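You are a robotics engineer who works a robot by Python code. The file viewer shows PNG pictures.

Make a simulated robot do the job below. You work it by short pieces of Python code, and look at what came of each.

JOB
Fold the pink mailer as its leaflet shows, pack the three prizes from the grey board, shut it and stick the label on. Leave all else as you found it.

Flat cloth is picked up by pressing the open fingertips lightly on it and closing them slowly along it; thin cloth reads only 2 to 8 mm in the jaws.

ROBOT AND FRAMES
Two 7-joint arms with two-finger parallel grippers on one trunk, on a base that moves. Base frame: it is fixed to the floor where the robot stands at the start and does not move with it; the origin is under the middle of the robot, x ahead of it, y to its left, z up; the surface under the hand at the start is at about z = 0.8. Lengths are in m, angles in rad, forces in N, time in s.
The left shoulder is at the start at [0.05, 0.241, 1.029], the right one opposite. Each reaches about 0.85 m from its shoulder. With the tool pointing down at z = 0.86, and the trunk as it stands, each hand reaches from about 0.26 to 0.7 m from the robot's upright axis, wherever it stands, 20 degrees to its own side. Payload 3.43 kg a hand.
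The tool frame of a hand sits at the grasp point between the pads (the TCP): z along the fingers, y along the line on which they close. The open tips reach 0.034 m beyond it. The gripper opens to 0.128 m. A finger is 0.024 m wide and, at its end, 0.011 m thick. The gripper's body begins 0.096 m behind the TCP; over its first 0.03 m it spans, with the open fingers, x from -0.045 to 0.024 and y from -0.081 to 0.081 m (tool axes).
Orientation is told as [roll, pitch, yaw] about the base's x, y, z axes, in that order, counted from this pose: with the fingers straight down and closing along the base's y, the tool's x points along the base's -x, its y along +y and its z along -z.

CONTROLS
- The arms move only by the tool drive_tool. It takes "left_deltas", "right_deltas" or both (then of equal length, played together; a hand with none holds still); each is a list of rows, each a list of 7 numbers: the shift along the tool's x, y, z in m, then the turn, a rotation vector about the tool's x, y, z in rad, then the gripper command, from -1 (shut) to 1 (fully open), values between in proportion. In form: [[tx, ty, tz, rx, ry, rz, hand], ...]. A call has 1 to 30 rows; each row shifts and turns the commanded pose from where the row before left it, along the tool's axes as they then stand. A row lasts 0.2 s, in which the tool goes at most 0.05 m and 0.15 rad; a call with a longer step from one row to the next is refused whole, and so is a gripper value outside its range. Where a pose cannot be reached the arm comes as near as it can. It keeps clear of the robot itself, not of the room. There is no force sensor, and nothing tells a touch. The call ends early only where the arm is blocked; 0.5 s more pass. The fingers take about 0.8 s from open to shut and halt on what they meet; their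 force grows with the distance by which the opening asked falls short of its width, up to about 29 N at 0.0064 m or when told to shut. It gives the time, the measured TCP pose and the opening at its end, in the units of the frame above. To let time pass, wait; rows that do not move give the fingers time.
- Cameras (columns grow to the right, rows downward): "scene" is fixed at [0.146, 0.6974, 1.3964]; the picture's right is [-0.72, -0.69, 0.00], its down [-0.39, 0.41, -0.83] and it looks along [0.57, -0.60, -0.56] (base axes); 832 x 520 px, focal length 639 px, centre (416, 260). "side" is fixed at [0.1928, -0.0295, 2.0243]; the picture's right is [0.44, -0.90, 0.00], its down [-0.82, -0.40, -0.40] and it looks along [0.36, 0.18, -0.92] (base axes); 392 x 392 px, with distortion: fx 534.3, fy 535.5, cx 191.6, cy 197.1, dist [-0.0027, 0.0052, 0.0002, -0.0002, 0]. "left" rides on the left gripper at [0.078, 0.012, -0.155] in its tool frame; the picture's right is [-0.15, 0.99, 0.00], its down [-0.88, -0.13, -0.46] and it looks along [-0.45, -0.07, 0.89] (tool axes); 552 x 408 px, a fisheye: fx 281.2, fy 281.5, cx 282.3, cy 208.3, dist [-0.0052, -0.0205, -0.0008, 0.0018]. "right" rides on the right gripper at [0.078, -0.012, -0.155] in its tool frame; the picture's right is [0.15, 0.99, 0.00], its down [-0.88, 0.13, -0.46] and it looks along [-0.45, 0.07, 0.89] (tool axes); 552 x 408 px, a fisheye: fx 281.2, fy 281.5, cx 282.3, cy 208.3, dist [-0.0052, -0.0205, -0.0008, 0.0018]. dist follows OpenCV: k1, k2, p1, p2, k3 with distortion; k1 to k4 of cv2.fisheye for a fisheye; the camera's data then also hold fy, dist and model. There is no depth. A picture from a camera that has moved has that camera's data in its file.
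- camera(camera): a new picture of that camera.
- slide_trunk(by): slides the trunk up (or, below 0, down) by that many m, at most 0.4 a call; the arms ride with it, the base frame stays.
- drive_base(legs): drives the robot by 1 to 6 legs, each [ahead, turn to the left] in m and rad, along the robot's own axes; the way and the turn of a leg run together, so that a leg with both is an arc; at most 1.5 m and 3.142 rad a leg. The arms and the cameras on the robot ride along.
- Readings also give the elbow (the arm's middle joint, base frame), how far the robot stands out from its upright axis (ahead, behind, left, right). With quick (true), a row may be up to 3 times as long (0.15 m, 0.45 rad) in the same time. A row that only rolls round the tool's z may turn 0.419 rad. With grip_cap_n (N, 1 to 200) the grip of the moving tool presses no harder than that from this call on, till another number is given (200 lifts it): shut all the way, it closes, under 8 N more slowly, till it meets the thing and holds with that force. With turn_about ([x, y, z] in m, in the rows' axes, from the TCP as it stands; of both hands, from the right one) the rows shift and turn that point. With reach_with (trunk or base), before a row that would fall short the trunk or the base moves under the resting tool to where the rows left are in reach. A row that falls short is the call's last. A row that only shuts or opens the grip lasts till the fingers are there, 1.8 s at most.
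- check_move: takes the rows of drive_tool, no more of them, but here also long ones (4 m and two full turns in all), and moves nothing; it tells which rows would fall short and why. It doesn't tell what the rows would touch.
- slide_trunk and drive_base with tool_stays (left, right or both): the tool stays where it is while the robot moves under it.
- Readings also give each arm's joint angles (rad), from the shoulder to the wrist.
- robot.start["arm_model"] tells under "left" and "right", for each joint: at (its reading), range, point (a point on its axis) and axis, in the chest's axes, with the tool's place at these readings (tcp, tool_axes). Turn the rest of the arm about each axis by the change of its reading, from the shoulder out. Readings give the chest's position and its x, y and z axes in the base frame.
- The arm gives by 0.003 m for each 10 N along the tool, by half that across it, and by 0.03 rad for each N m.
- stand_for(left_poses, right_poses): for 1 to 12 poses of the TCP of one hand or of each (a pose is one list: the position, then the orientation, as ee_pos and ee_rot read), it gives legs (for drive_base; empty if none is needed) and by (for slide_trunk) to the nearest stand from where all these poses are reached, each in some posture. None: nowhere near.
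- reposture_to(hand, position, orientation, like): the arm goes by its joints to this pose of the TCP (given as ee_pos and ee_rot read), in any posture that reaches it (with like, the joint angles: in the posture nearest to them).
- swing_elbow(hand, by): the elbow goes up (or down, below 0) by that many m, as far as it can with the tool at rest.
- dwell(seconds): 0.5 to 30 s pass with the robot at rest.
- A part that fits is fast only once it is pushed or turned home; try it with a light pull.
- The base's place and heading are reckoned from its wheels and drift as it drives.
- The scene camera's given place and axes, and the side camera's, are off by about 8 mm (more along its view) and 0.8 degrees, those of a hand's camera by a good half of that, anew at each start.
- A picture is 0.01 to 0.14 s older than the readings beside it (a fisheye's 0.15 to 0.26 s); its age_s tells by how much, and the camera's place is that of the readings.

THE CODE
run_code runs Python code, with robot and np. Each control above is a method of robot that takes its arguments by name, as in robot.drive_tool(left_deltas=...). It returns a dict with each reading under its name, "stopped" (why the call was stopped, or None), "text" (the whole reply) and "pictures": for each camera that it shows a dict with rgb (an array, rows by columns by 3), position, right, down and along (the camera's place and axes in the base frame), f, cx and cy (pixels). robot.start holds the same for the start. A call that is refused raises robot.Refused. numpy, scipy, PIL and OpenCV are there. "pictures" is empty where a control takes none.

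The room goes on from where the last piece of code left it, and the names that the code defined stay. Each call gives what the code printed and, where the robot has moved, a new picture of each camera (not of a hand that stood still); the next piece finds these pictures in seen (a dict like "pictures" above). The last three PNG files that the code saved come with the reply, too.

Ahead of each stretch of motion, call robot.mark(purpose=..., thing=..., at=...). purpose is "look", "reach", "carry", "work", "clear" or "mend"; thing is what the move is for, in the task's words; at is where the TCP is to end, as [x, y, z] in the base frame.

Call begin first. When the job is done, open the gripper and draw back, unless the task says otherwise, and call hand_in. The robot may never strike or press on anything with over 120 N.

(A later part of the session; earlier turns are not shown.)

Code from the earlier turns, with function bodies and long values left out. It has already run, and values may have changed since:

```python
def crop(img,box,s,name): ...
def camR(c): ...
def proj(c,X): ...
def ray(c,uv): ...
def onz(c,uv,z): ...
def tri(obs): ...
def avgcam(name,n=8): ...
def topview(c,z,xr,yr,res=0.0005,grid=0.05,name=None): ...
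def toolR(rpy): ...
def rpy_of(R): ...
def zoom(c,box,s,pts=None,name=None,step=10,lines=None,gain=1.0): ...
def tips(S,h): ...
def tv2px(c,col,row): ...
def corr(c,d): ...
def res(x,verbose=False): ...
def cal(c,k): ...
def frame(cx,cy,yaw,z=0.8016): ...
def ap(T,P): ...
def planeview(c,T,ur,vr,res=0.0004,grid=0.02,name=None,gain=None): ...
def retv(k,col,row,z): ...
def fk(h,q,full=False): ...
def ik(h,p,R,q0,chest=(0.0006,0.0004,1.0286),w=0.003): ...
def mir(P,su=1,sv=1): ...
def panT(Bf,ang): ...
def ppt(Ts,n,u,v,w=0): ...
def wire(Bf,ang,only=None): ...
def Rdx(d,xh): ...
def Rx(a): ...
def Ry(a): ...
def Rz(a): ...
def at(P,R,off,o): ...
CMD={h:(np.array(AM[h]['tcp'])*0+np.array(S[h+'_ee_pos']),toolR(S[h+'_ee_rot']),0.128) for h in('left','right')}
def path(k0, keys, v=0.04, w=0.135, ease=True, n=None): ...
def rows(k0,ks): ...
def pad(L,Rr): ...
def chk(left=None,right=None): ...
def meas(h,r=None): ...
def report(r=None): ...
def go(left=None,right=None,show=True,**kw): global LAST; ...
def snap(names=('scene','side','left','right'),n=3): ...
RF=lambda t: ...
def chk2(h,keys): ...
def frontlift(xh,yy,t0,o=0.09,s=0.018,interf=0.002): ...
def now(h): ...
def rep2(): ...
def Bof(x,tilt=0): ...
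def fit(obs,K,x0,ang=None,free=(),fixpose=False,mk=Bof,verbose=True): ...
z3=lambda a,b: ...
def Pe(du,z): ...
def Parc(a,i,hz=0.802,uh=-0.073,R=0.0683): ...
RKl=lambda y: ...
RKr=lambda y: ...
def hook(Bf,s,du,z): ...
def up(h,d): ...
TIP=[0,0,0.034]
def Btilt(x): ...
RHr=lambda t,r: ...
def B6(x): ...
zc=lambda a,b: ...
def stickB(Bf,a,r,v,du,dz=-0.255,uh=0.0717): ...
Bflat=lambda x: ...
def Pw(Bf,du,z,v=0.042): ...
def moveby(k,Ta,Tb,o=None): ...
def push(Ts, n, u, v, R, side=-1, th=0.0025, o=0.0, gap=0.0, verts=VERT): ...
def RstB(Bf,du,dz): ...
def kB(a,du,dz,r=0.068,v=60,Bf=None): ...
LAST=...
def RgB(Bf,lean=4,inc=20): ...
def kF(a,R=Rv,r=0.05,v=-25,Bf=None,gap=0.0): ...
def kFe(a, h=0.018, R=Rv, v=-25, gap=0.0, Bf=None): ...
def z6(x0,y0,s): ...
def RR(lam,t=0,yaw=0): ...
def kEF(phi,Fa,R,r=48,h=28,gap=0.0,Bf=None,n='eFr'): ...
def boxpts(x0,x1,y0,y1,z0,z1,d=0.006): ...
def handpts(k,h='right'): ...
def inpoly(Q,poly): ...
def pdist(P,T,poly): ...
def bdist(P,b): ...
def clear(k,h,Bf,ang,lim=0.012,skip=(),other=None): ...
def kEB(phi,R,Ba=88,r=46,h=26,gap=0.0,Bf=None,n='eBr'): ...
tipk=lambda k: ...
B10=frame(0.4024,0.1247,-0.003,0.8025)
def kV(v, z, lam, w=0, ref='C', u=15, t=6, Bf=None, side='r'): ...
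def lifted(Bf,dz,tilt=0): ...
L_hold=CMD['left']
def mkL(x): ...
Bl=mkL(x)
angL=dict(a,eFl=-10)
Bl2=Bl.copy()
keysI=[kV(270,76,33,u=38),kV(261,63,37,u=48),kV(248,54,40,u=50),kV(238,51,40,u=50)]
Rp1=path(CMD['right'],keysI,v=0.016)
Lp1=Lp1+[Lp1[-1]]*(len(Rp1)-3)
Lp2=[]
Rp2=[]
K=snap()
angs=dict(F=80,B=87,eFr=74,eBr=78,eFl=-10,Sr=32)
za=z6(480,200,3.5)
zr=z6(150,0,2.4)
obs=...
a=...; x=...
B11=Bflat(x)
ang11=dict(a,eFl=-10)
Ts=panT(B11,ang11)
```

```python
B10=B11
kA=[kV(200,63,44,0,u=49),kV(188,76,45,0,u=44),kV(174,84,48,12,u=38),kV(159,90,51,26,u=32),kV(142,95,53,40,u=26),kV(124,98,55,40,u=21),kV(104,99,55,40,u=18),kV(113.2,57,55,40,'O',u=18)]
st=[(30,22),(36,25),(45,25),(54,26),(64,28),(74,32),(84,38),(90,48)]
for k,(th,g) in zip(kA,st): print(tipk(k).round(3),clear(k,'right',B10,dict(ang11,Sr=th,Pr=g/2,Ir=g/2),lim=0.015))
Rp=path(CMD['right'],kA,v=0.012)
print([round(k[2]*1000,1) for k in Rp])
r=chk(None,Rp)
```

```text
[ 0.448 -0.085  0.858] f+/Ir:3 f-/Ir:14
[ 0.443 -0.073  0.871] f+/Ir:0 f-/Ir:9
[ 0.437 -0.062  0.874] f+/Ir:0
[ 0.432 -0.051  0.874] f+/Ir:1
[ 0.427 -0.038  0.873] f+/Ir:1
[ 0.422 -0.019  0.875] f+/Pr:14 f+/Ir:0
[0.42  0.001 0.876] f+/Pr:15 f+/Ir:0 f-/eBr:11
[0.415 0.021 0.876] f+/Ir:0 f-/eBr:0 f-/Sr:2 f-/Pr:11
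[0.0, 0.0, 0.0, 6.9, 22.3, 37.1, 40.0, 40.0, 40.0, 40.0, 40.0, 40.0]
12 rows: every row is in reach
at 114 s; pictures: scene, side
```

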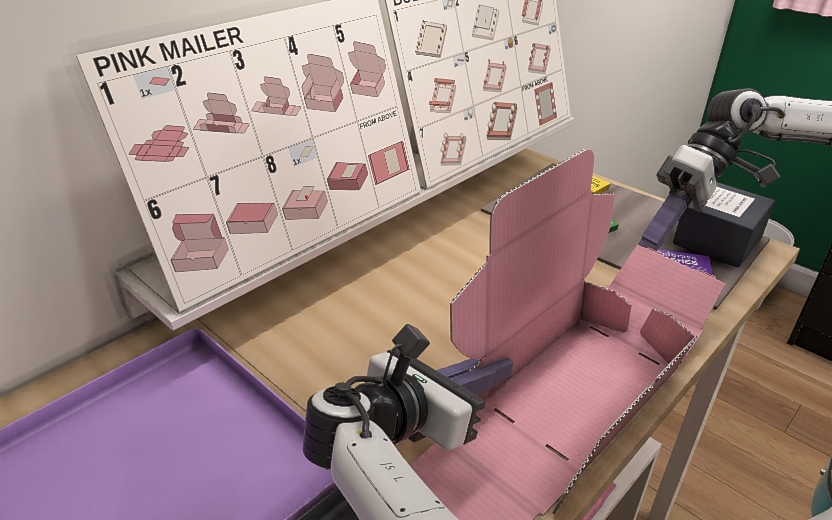

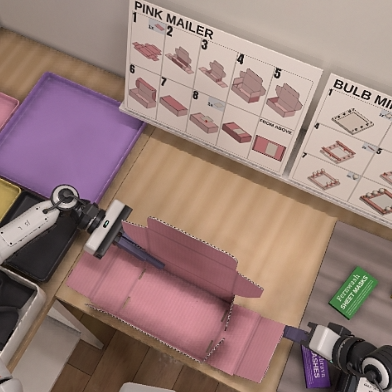

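```python
kA[-1]=kV(114.0,57,55,40,'O',u=18)
robot.mark(purpose='work',thing='right side wall of the pink mailer',at=kA[-1][0].tolist())
go(None,path(CMD['right'],kA,v=0.009))
K=snap()
angs=dict(F=80,B=86,eFr=90,eBr=90,eFl=-10,Sr=90,Pr=24,Ir=24)
a=zoom(K['scene'],(520,220,740,420),4.5,lines=wire(B10,angs,only=['base','F','eFr','eBr','Sr','Pr','Ir']),name='a.png',step=50)
c=zoom(K['right'],(200,0,500,260),3.2,lines=wire(B10,angs,only=['Sr','Ir','Pr']),name='c.png',step=50)
b=zoom(K['left'],(250,0,450,150),4.5,lines=wire(B10,angs,only=['base','eFr','eBr','Sr','Ir','Pr']),name='b.png',step=50)
```

```text
>> ["right joints allow a turn about the tool's z of: [6.283, -0.873]"]
left pos [0.4765 0.2246 0.846 ] err mm [0.2 2.7 1.9] rot err deg [-0.16  0.26 -1.01] open 0.0026 q [ 1.37  1.11 -1.63  1.4  -0.34  1.26 -1.65]
right pos [ 0.4136 -0.0087  0.8953] err mm [ 0.5 -1.6  0.1] rot err deg [-0.34 -0.07  0.26] open 0.0396 q [ 1.35  0.87 -1.31  2.05 -1.28  0.82 -2.15]
t 117.9 stopped None chest [-0.0004, -0.0003, 1.0303] base [-0.0007, -0.0022, -0.001]
at 118 s; pictures: scene, right, left, side, a.png, c.png, b.png
```

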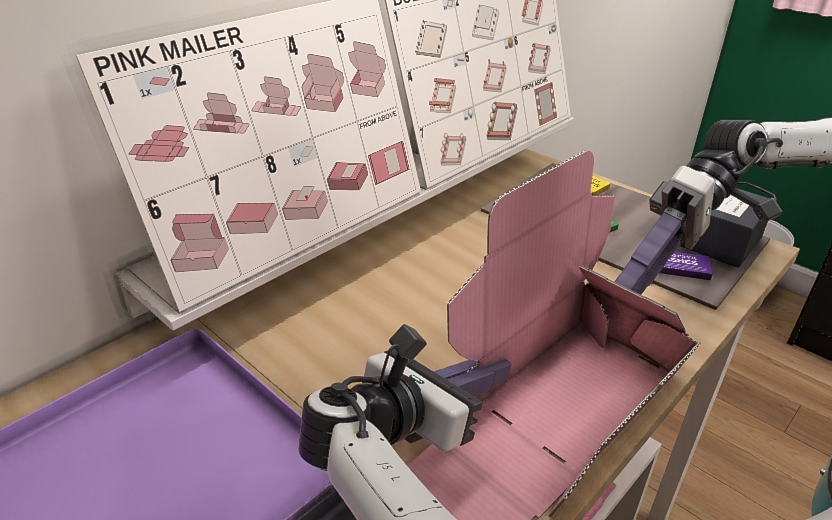

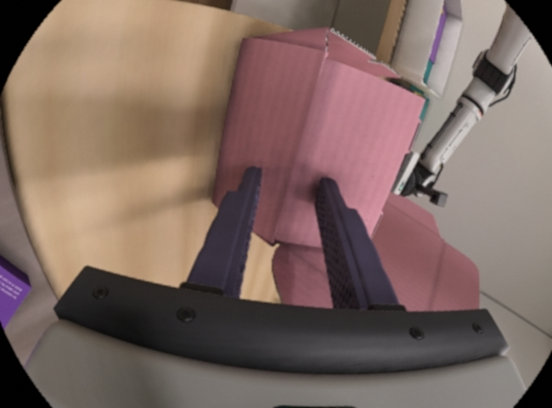

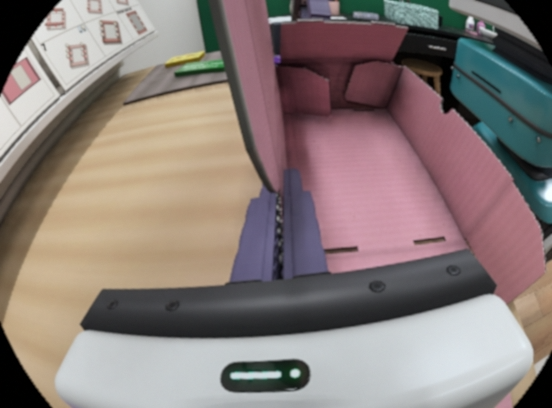

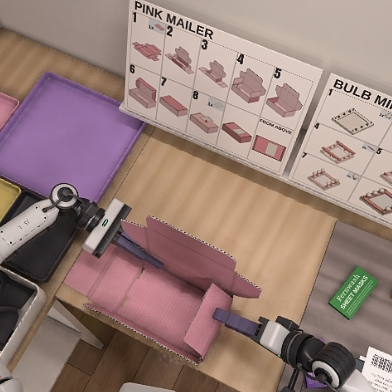

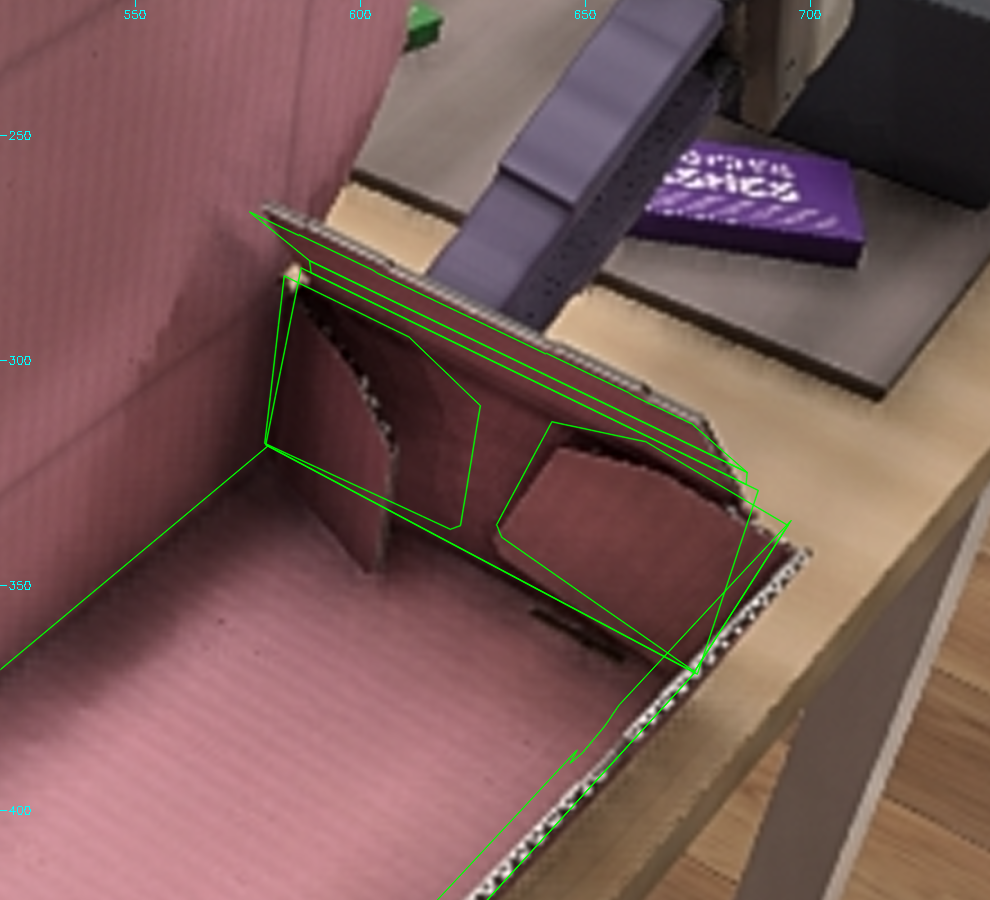

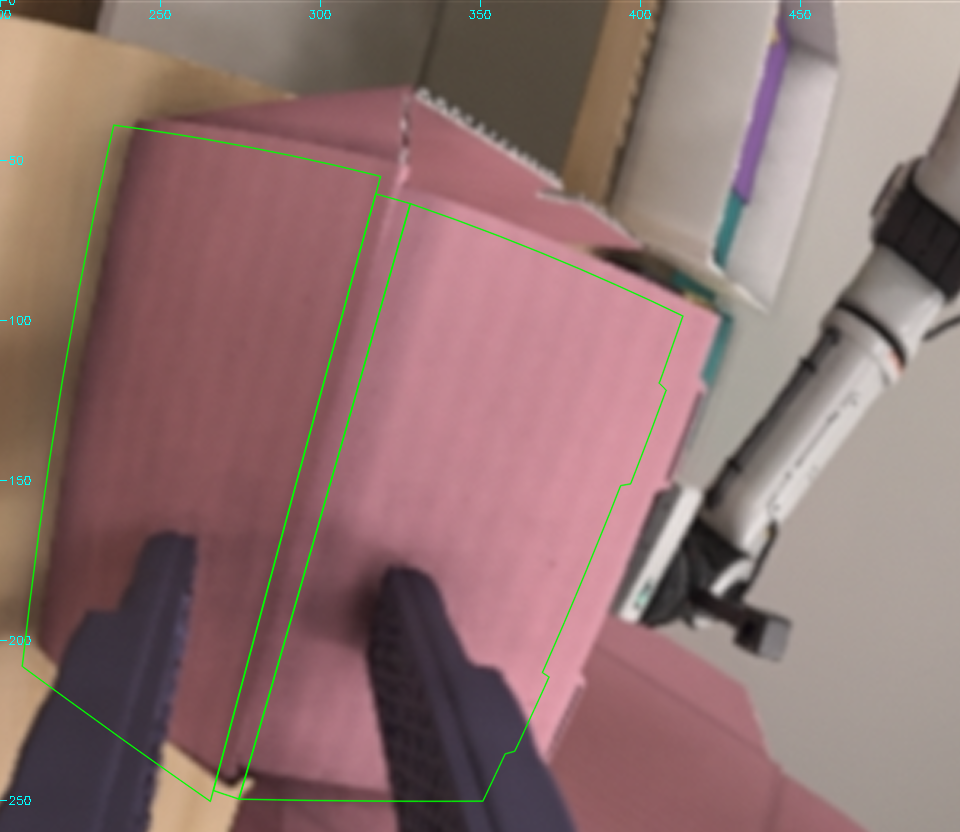

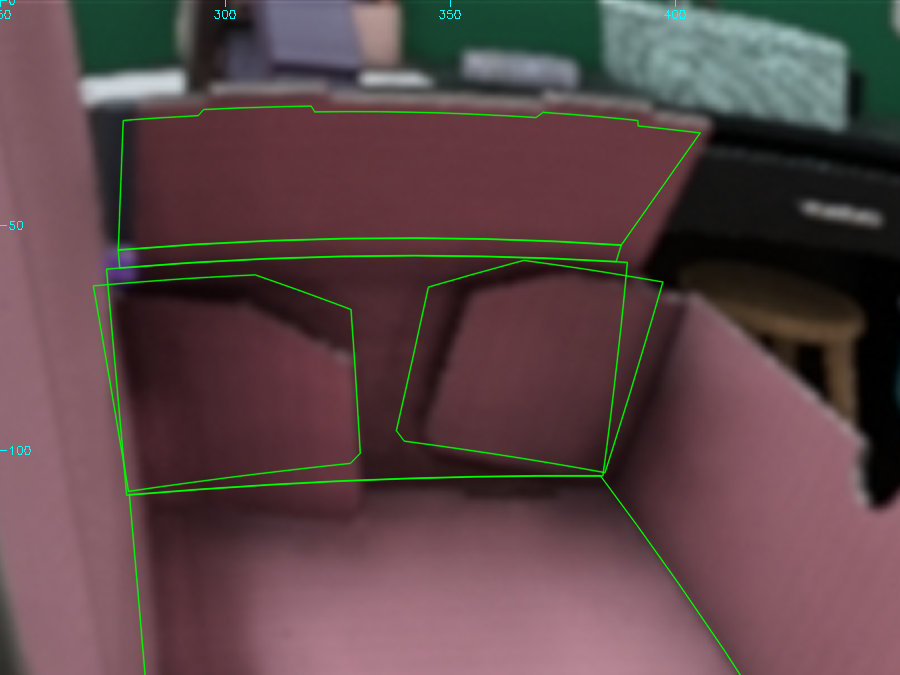

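```python
za=z6(520,220,4.5); zr=z6(200,0,3.2); zl=z6(250,0,4.5)
d=zoom(K['scene'],(470,390,590,480),7,name='d.png',step=10)
obs=[('scene','base',-25,-106.2,za(532,611)),('scene','base',-50,-106.2,za(624,659)),('left','base',-25,-106.2,zl(466,493)),('left','base',-50,-106.2,zl(556,494)),
('scene','Ir',66,-254.5,za(262,205)),('scene','Ir',-66,-254.5,za(703,418)),('right','Ir',-66,-254.5,zr(719,315)),('left','Ir',-66,-254.5,zl(711,121)),
('right','Sr',-72.5,-181.5,zr(398,163)),('right','Sr',72.5,-181.5,zr(228,780)),('right','base',-71.7,-111.5,zr(143,124)),('right','base',71.7,-111.5,zr(50,650)),
('scene','F',-140,-109.3,za(808,551)),('right','F',-140,-109.3,zr(412,88)),('left','F',-140,-109.3,zl(688,296)),
('scene','eFr',-122,-177,za(562,446)),('scene','eFr',-75,-176,za(496,542)),('left','eFr',-122,-177,zl(468,292)),('left','eFr',-75,-176,zl(424,445)),
('scene','eBr',122,-177,za(392,445)),('scene','eBr',75,-176,za(378,573)),('left','eBr',122,-177,zl(350,357)),('left','eBr',75,-176,zl(356,514))]
print(K['scene']['rgb'].shape)
x,a=fit(obs,K,[0.40,0.127,-0.02],dict(F=78,B=86,eFr=96,eBr=120,Sr=90,Pr=24,Ir=24),free=('F','B','eFr','eBr','Sr','Pr','Ir'),mk=Bflat)
print(tips(LAST,'right').round(4))
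```

```text
(520, 832, 3)
pose [ 0.3977  0.1303 -0.0131] {'F': np.float64(75.4), 'B': np.float64(83.1), 'eFr': np.float64(94.6), 'eBr': np.float64(117.4), 'Sr': np.float64(89.4), 'Pr': np.float64(40.4), 'Ir': np.float64(0.9)} res [0.7, 1.7, -2.3, 0.5, 1.3, 0.3, -0.1, -0.0, -1.0, -0.4, 0.3, -0.4, -2.3, -0.5, 0.6, -0.8, 0.4, 0.9, -0.1, 0.5, -1.4, -0.8, -1.9, -0.5, -0.1, -0.2, -0.3, 0.2, 1.8, -1.1, -0.5, -0.8, -0.6, 0.6, 0.3, -1.0, -0.0, -1.1, -0.3, 0.4, -0.1, 0.5, -0.0, -1.2, 1.4, -0.3]
[[0.4023 0.0306 0.8905]
 [0.4262 0.0304 0.8931]
 [0.4014 0.0369 0.8995]
 [0.4253 0.0368 0.902 ]
 [0.4056 0.0076 0.8584]
 [0.4294 0.0075 0.861 ]
 [0.4065 0.0013 0.8495]
 [0.4303 0.0011 0.852 ]]
at 118 s; pictures: d.png
```

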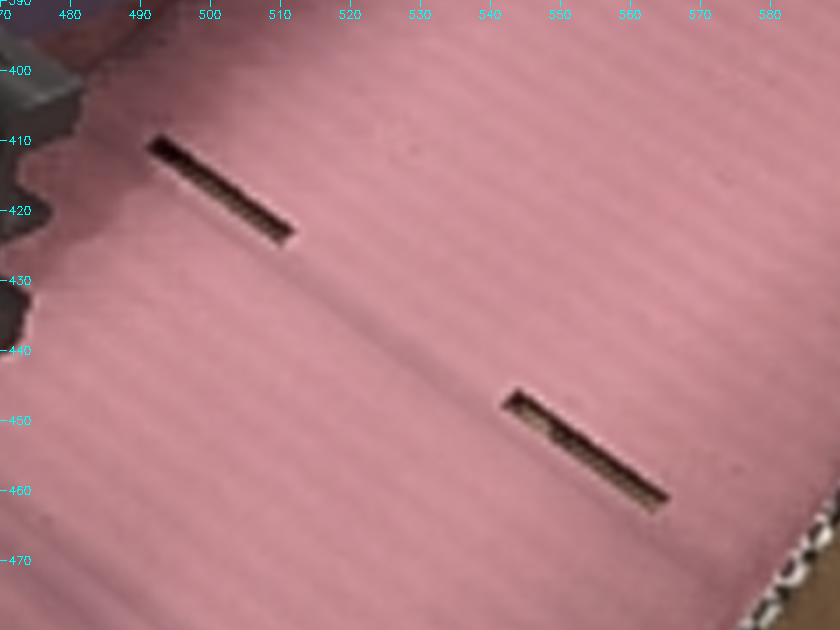

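```python
B10=frame(0.3995,0.1247,-0.012,0.8025)
Ts=None
kk=CMD['right']; Qc=(kk[0]+kk[1]@np.array([0,0.02,0.034])); print('Q cmd',np.linalg.inv(B10)@np.r_[Qc,1])
kB1=[kV(91.5,85,53,40,'Q',u=19),kV(90,80.5,51,40,'Q',u=19),kV(89.5,77,49,40,'Q',u=19)]
robot.mark(purpose='work',thing='right inner wall of the pink mailer',at=kB1[-1][0].tolist())
go(None,path(CMD['right'],kB1,v=0.005))
K=snap()
angs=dict(F=78,B=86,eFr=90,eBr=90,eFl=-10,Sr=89,Pr=50,Ir=36)
a=zoom(K['scene'],(520,220,740,420),4.5,lines=wire(B10,angs,only=['base','F','eFr','eBr','Sr','Pr','Ir']),name='a.png',step=50)
c=zoom(K['right'],(200,0,500,260),3.2,lines=wire(B10,angs,only=['Sr','Ir','Pr']),name='c.png',step=50)
b=zoom(K['left'],(250,0,450,150),4.5,name='b.png',step=50,gain=1.5)
```

```text
Q cmd [ 0.01550385 -0.09235089  0.08958659  1.        ]
>> ["right joints allow a turn about the tool's z of: [6.283, -0.873]"]
left pos [0.4767 0.2234 0.8445] err mm [0.4 1.5 0.4] rot err deg [-0.12  0.03 -0.71] open 0.0026 q [ 1.37  1.12 -1.63  1.4  -0.34  1.25 -1.65]
right pos [ 0.4167 -0.0033  0.8907] err mm [0.5 0.5 4. ] rot err deg [ 0.61 -0.42  0.01] open 0.0407 q [ 1.42  0.82 -1.35  2.04 -1.37  0.87 -2.04]
t 118.9 stopped None chest [-0.0007, -0.0003, 1.0304] base [-0.0007, -0.0022, -0.001]
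at 119 s; pictures: scene, right, side, a.png, c.png, b.png
```

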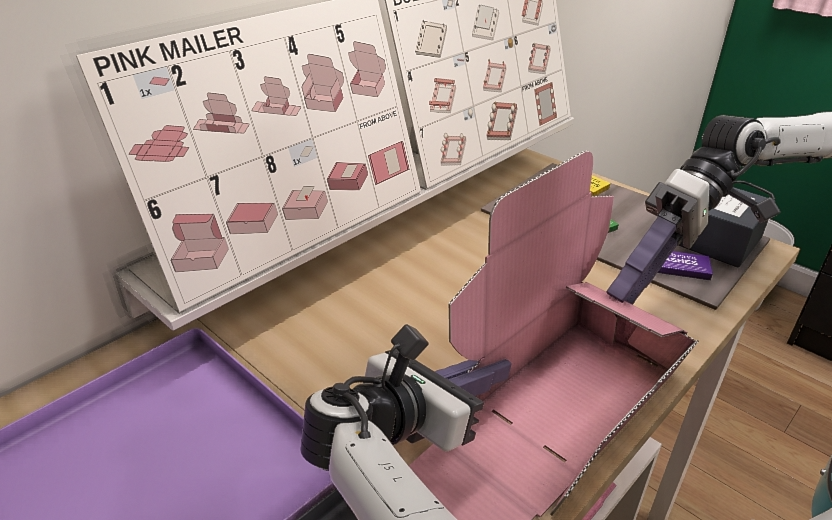

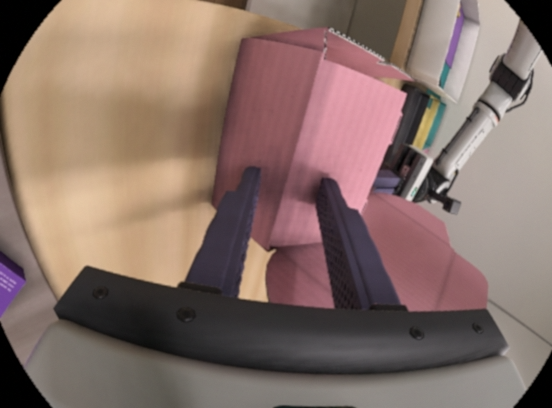

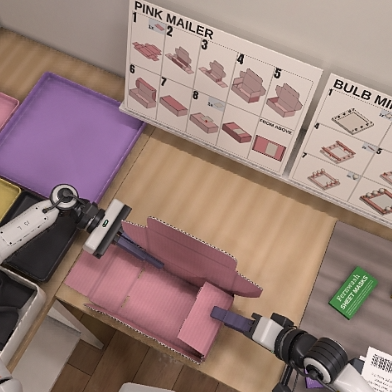

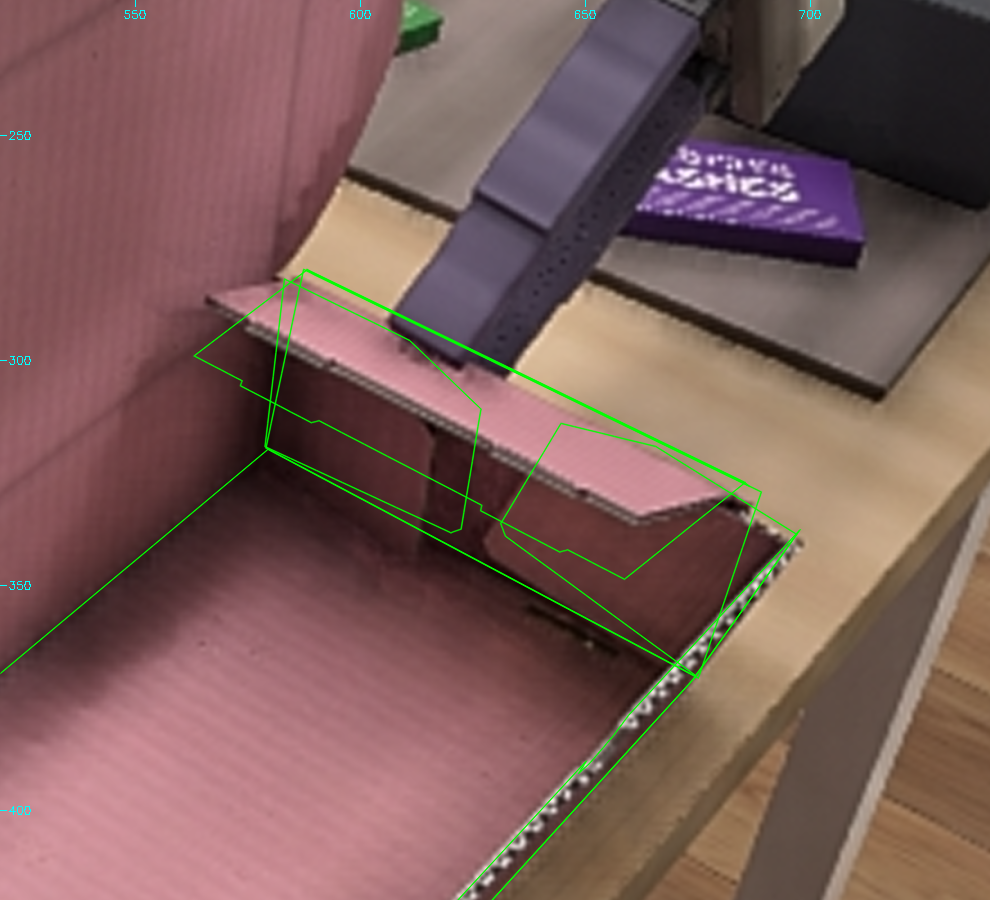

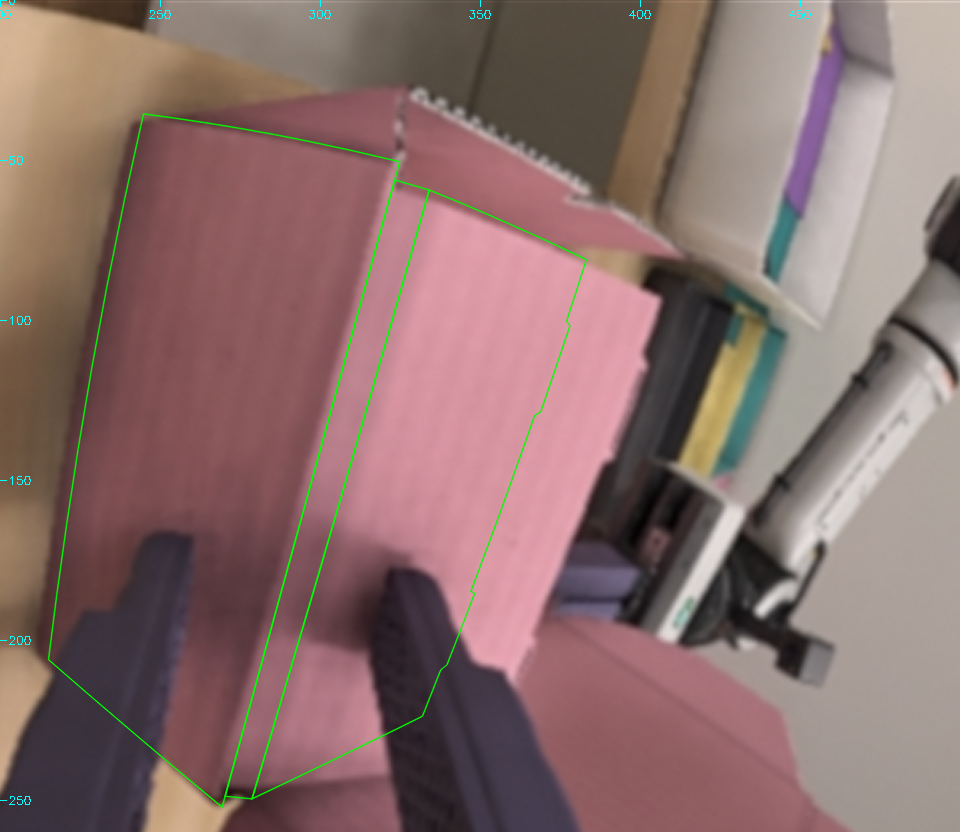

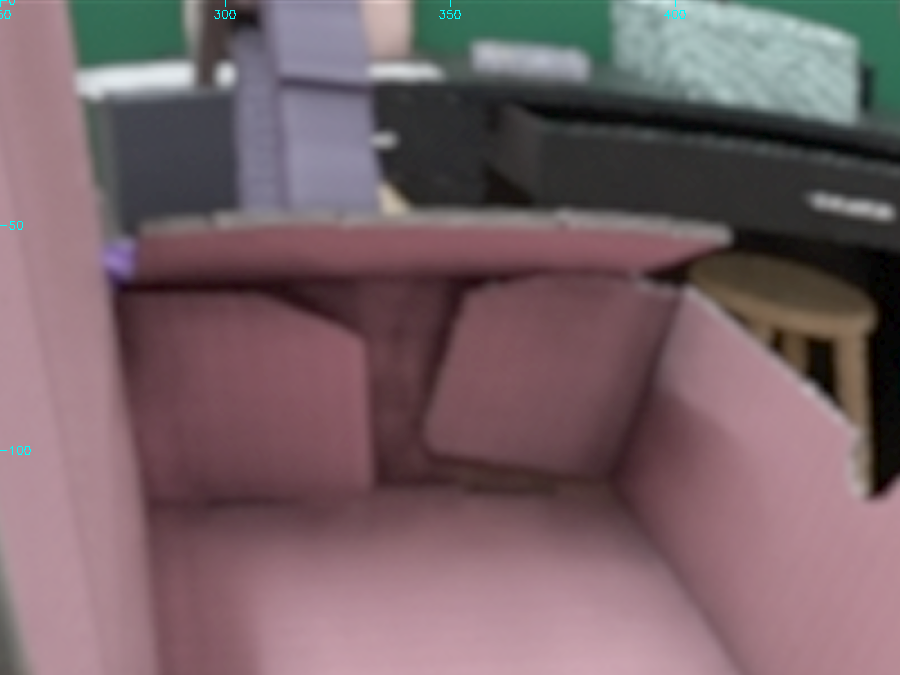

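```python
obs=[('scene','base',-25,-106.2,za(530,608)),('scene','base',-50,-106.2,za(622,655)),('left','base',-25,-106.2,zl(466,487)),('left','base',-50,-106.2,zl(556,489)),
('scene','Ir',66,-254.5,za(206,301)),('scene','Ir',-66,-254.5,za(637,519)),('right','Ir',-66,-254.5,zr(660,298)),('left','Ir',-66,-254.5,zl(729,235)),('left','Ir',66,-254.5,zl(142,228)),
('right','Sr',-72.5,-181.5,zr(396,162)),('right','Sr',72.5,-181.5,zr(220,797)),('right','base',-71.7,-111.5,zr(143,124)),('right','base',71.7,-111.5,zr(50,648)),
('scene','F',-140,-109.3,za(801,543)),('right','F',-140,-109.3,zr(410,88)),('left','F',-140,-109.3,zl(685,288)),
('scene','eFr',-75,-176,za(486,553)),('left','eFr',-122,-177,zl(468,288)),('left','eFr',-75,-176,zl(425,445)),
('scene','eBr',122,-177,za(433,431)),('scene','eBr',75,-176,za(417,552)),('left','eBr',122,-177,zl(364,335)),('left','eBr',75,-176,zl(373,492))]
x,a=fit(obs,K,[0.40,0.127,-0.02],dict(F=78,B=86,eFr=96,eBr=104,Sr=90,Pr=40,Ir=30),free=('F','B','eFr','eBr','Sr','Pr','Ir'),mk=Bflat)
print(tips(LAST,'right').round(4))
```

```text
pose [ 0.4004  0.1258 -0.0173] {'F': np.float64(76.6), 'B': np.float64(85.4), 'eFr': np.float64(101.0), 'eBr': np.float64(106.1), 'Sr': np.float64(89.0), 'Pr': np.float64(68.1), 'Ir': np.float64(0.3)} res [1.2, -0.1, -1.9, -1.2, 0.8, -0.6, -0.6, -1.0, 0.2, -0.3, 1.1, 0.4, -2.0, -2.5, 0.2, -0.5, -0.5, -0.5, 1.6, 0.5, 0.8, 2.1, 0.9, -1.1, 0.1, 2.0, 0.1, -1.7, 1.9, 0.2, 0.9, -1.8, -1.0, -0.5, 0.3, -0.1, 0.3, -0.5, 0.4, 0.3, -0.6, 1.2, -0.3, -1.3, -0.4, -1.2]
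[[0.406  0.0359 0.8829]
 [0.4299 0.0356 0.8856]
 [0.4052 0.0431 0.8912]
 [0.429  0.0428 0.8939]
 [0.4091 0.0095 0.8521]
 [0.433  0.0092 0.8547]
 [0.41   0.0024 0.8437]
 [0.4338 0.0021 0.8464]]
at 119 s; pictures: none, as the robot has not moved
```

```python
B10=frame(0.400,0.1247,-0.014,0.8025)
kB2=[kV(90,72.5,49,40,'Q',u=19),kV(91.5,67.5,49,40,'Q',u=19)]
robot.mark(purpose='work',thing='right inner wall of the pink mailer',at=kB2[-1][0].tolist())
go(None,path(CMD['right'],kB2,v=0.005))
K=snap()
angs=dict(F=80,B=86,eFr=90,eBr=90,eFl=-10,Sr=86,Pr=96,Ir=0)
a=zoom(K['scene'],(520,220,740,420),4.5,lines=wire(B10,angs,only=['base','F','Sr','Pr','Ir']),name='a.png',step=50,gain=1.3)
c=zoom(K['right'],(200,0,500,260),3.2,name='c.png',step=50)
b=zoom(K['left'],(250,0,450,150),4.5,name='b.png',step=50,gain=1.8)
print(tips(LAST,'right').round(4))
```

```text
>> ["right joints allow a turn about the tool's z of: [6.283, -0.873]"]
left pos [0.4764 0.2234 0.8446] err mm [0.1 1.5 0.5] rot err deg [-0.11 -0.01 -0.71] open 0.0026 q [ 1.37  1.12 -1.63  1.4  -0.34  1.25 -1.65]
right pos [ 0.4165 -0.003   0.884 ] err mm [0.1 2.8 6.8] rot err deg [ 1.12 -0.66  0.07] open 0.0415 q [ 1.4   0.82 -1.35  2.05 -1.38  0.86 -2.06]
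t 119.8 stopped None chest [-0.0009, -0.0001, 1.0299] base [-0.0007, -0.0022, -0.001]
[[0.4059 0.0366 0.8768]
 [0.4297 0.0362 0.8796]
 [0.405  0.0436 0.8852]
 [0.4288 0.0433 0.8879]
 [0.4091 0.0099 0.8451]
 [0.433  0.0096 0.8479]
 [0.41   0.0028 0.8368]
 [0.4338 0.0025 0.8395]]
at 120 s; pictures: scene, right, side, a.png, c.png, b.png
```

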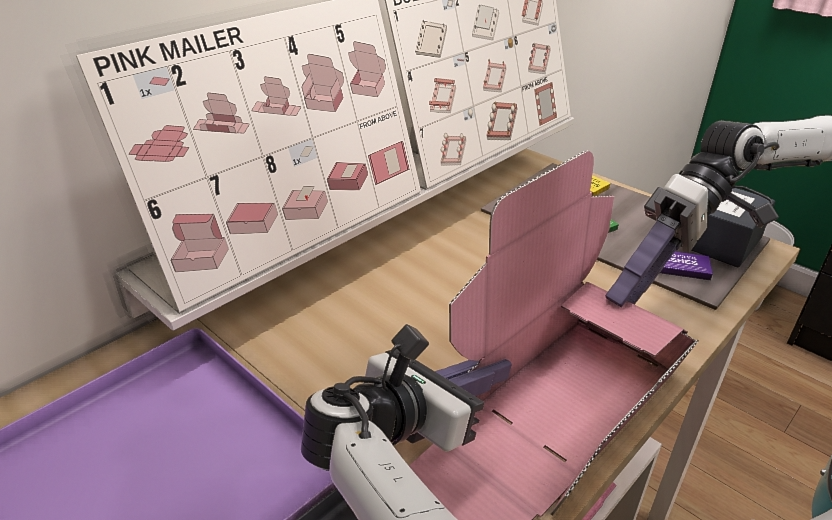

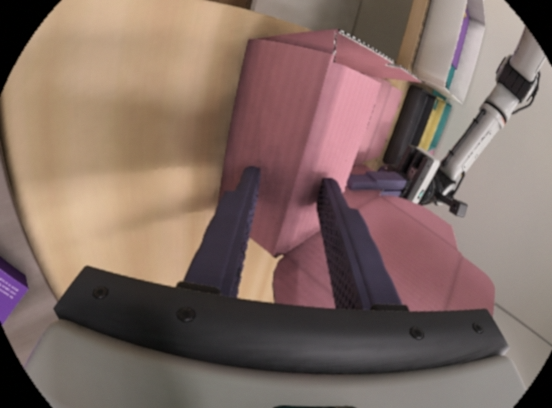

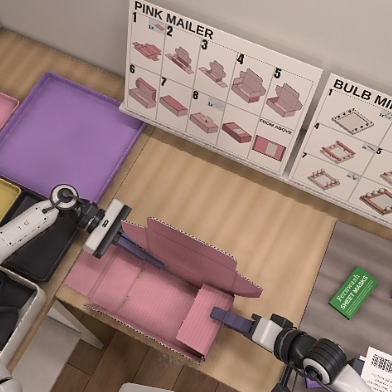

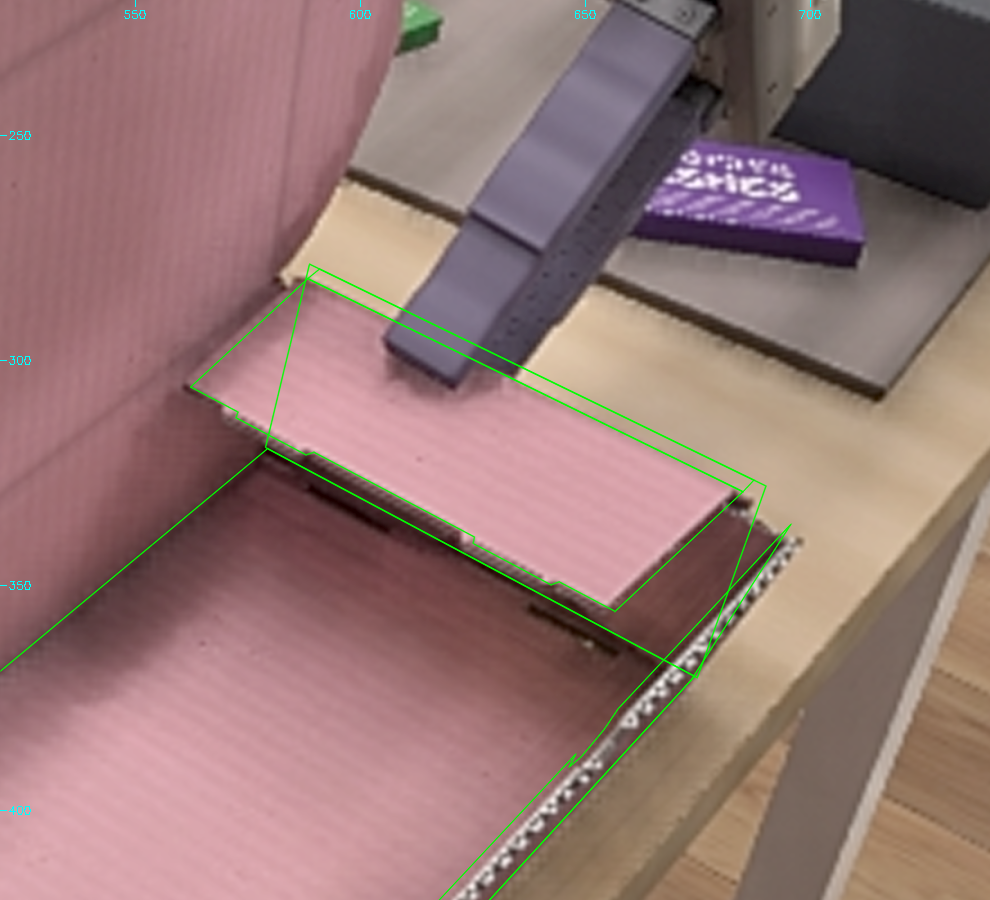

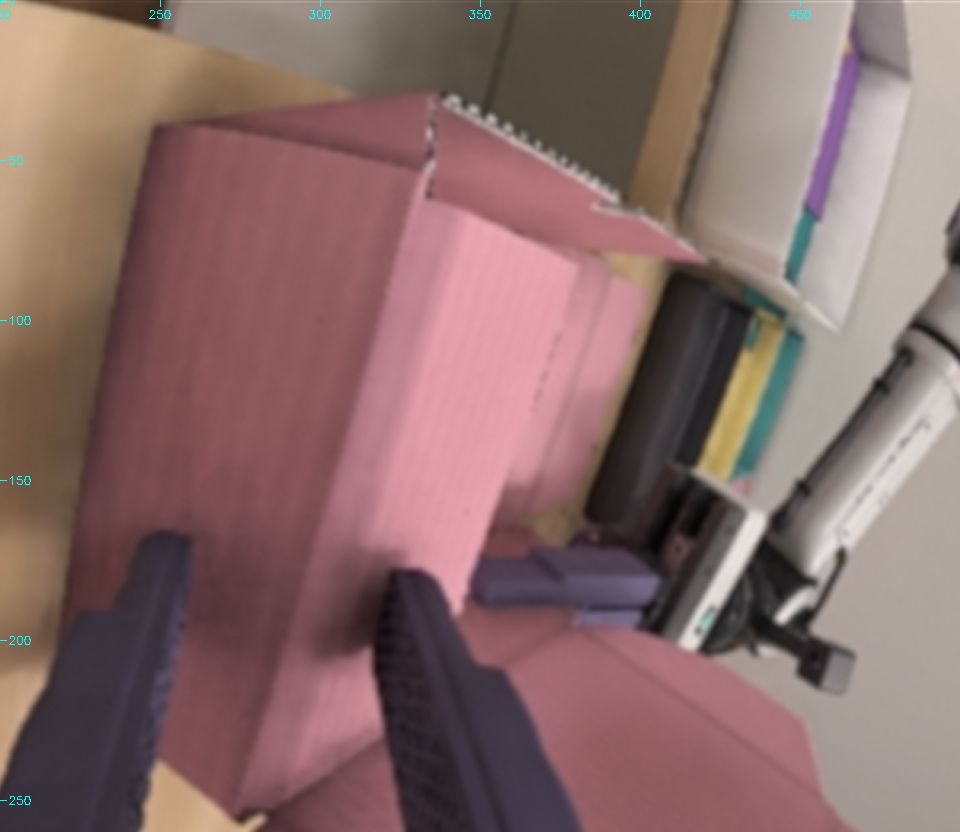

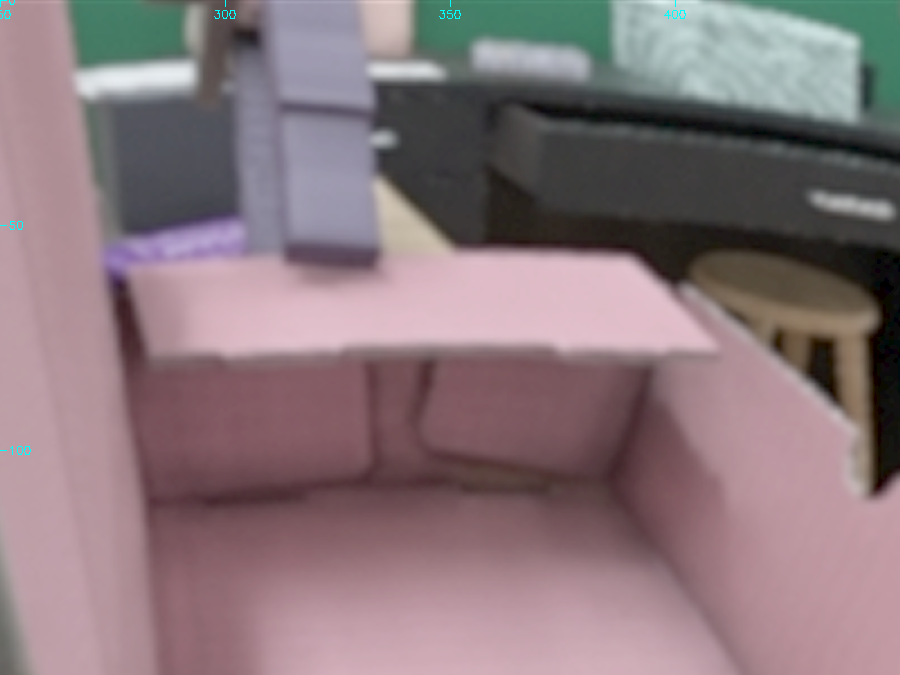

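```python
obs=[('scene','base',-25,-106.2,za(530,606)),('scene','base',-50,-106.2,za(620,654)),('left','base',-25,-106.2,zl(462,484)),('left','base',-50,-106.2,zl(556,487)),('scene','base',50,-106.2,za(310,487)),('scene','base',25,-106.2,za(390,529)),
('scene','Ir',66,-254.5,za(186,389)),('scene','Ir',-66,-254.5,za(610,611)),('right','Ir',-66,-254.5,zr(578,268)),('left','Ir',-66,-254.5,zl(719,352)),('left','Ir',66,-254.5,zl(150,358)),
('right','Sr',-72.5,-181.5,zr(424,170)),('right','Sr',72.5,-181.5,zr(235,812)),('right','base',-71.7,-111.5,zr(160,126)),
('scene','F',-140,-109.3,za(799,541)),('right','F',-140,-109.3,zr(438,93)),('left','F',-140,-109.3,zl(683,288)),
('left','eFr',-75,-176,zl(421,443)),('left','eBr',75,-176,zl(373,472))]
x,a=fit(obs,K,[0.40,0.127,-0.02],dict(F=78,B=85.4,eFr=96,eBr=92,Sr=90,Pr=70,Ir=30),free=('F','eFr','eBr','Sr','Pr','Ir'),mk=Bflat)
a_=zoom(K['scene'],(660,310,720,360),15,name='a.png',step=10,gain=1.3)
c=zoom(K['right'],(300,10,380,90),11,name='c.png',step=10,gain=1.3)
```

```text
pose [ 0.3998  0.126  -0.0027] {'F': np.float64(76.5), 'eFr': np.float64(100.9), 'eBr': np.float64(98.7), 'Sr': np.float64(87.0), 'Pr': np.float64(93.4), 'Ir': np.float64(0.3)} res [0.5, -0.1, -2.0, -1.5, 0.5, 0.0, -1.6, -0.7, 0.3, 0.5, -1.6, -0.5, -0.5, -0.5, 0.4, -0.5, -1.0, -3.7, -0.1, -0.4, -0.6, -0.1, 1.9, -0.5, 2.0, 3.3, 1.3, -1.6, 0.2, -2.1, 3.5, -0.3, 0.1, -2.0, 0.1, -0.1, -1.1, 0.1]
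at 120 s; pictures: a.png, c.png
```

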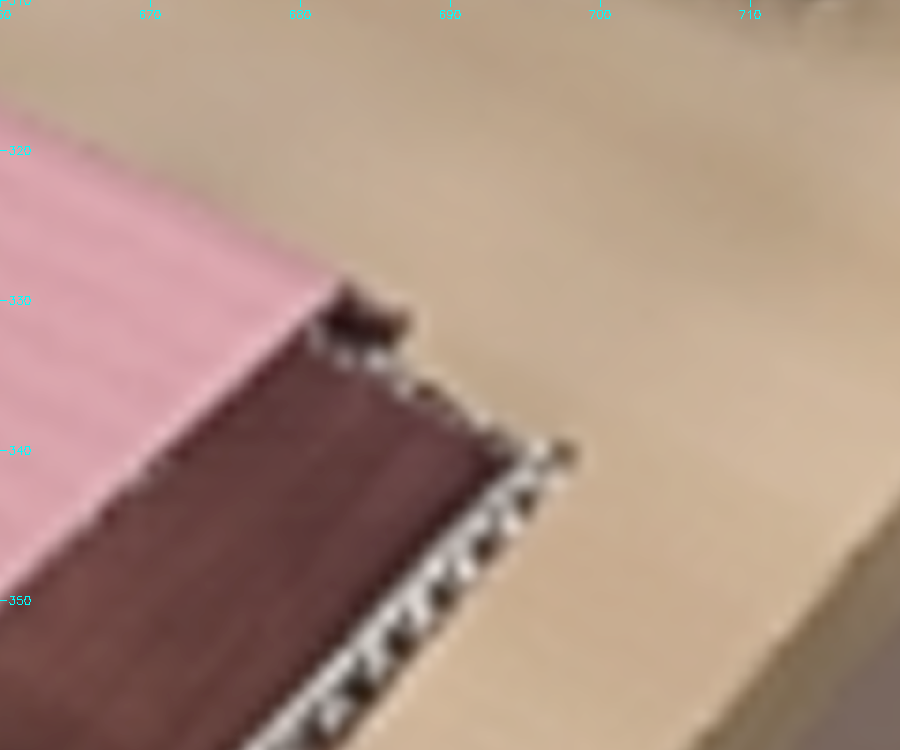

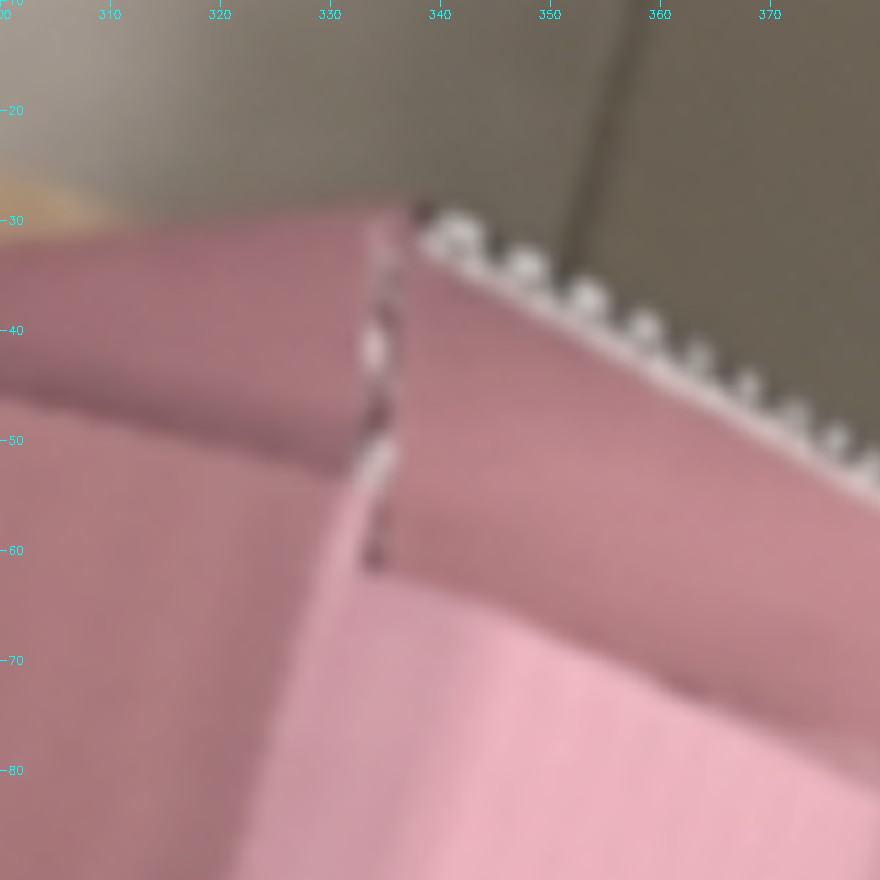

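```python
def kM(v,z,lam,w,u=19,t=6,Bf=None,side='r'):
    Bf=B10 if Bf is None else Bf; s=-1 if side=='r' else 1
    return at(ap(Bf,np.array([u,s*v,z])/1000),Bf[:3,:3]@RR(-s*lam,t),TIP,w/1000)
print(np.linalg.inv(B10)@np.r_[tipk(CMD['right']),1])
rows2=[(104.0,52.0,46,36),(103.6,51.5,42,32),(103.2,50.8,38,32),(102.8,49.6,33,28.5),(102.4,47.8,28,28.5),(102.2,44.8,23,25),(102.2,41.5,18,25),(102.6,38,13,21),(103.6,35,9,21),(104.2,34,8,21)]
Rp=[kM(*r) for r in rows2]
for k in Rp[::3]: print(clear(k,'right',B10,dict(F=77,B=85.4,Sr=90,Pr=70,Ir=70,eFr=90,eBr=90),lim=0.02,skip=('Sr','Pr','Ir','eFr','eBr')))
r=chk(None,Rp)
if 'every row' in r['text']:
    robot.mark(purpose='work',thing='right inner wall of the pink mailer',at=Rp[-1][0].tolist())
    go(None,Rp)
    K=snap()
    angs=dict(F=77,B=86,eFr=90,eBr=90,eFl=-10,Sr=90,Pr=80,Ir=80)
    a=zoom(K['scene'],(520,220,740,420),4.5,lines=wire(B10,angs,only=['base','F','Sr','Pr','Ir']),name='a.png',step=50,gain=1.3)
    c=zoom(K['right'],(200,0,500,260),3.2,name='c.png',step=50)
    b=zoom(K['left'],(250,0,450,150),4.5,name='b.png',step=50,gain=1.8)
    print(tips(LAST,'right').round(4))
```

```text
[ 0.02057777 -0.10462118  0.0524885   1.        ]




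10 rows: every row is in reach
>> ["right joints allow a turn about the tool's z of: [4.712, -1.222]"]
left pos [0.4766 0.2228 0.8444] err mm [0.3 0.9 0.3] rot err deg [-0.18 -0.29 -0.47] open 0.0026 q [ 1.43  1.12 -1.7   1.4  -0.3   1.24 -1.67]
right pos [0.4146 0.0191 0.8969] err mm [ 0.6  3.5 26.9] rot err deg [ 2.58 -0.46 -0.01] open 0.023 q [ 1.82  0.32 -1.53  1.78 -1.41  1.44 -1.66]
t 122.9 stopped None chest [-0.0025, -0.001, 1.0276] base [-0.0007, -0.0022, -0.001]
[[0.4065 0.0368 0.8645]
 [0.4304 0.0364 0.8671]
 [0.4065 0.0476 0.8665]
 [0.4303 0.0472 0.8691]
 [0.4066 0.0142 0.8602]
 [0.4304 0.0137 0.8629]
 [0.4066 0.0034 0.8582]
 [0.4304 0.0029 0.8609]]
at 124 s; pictures: scene, right, side, a.png, c.png, b.png
```

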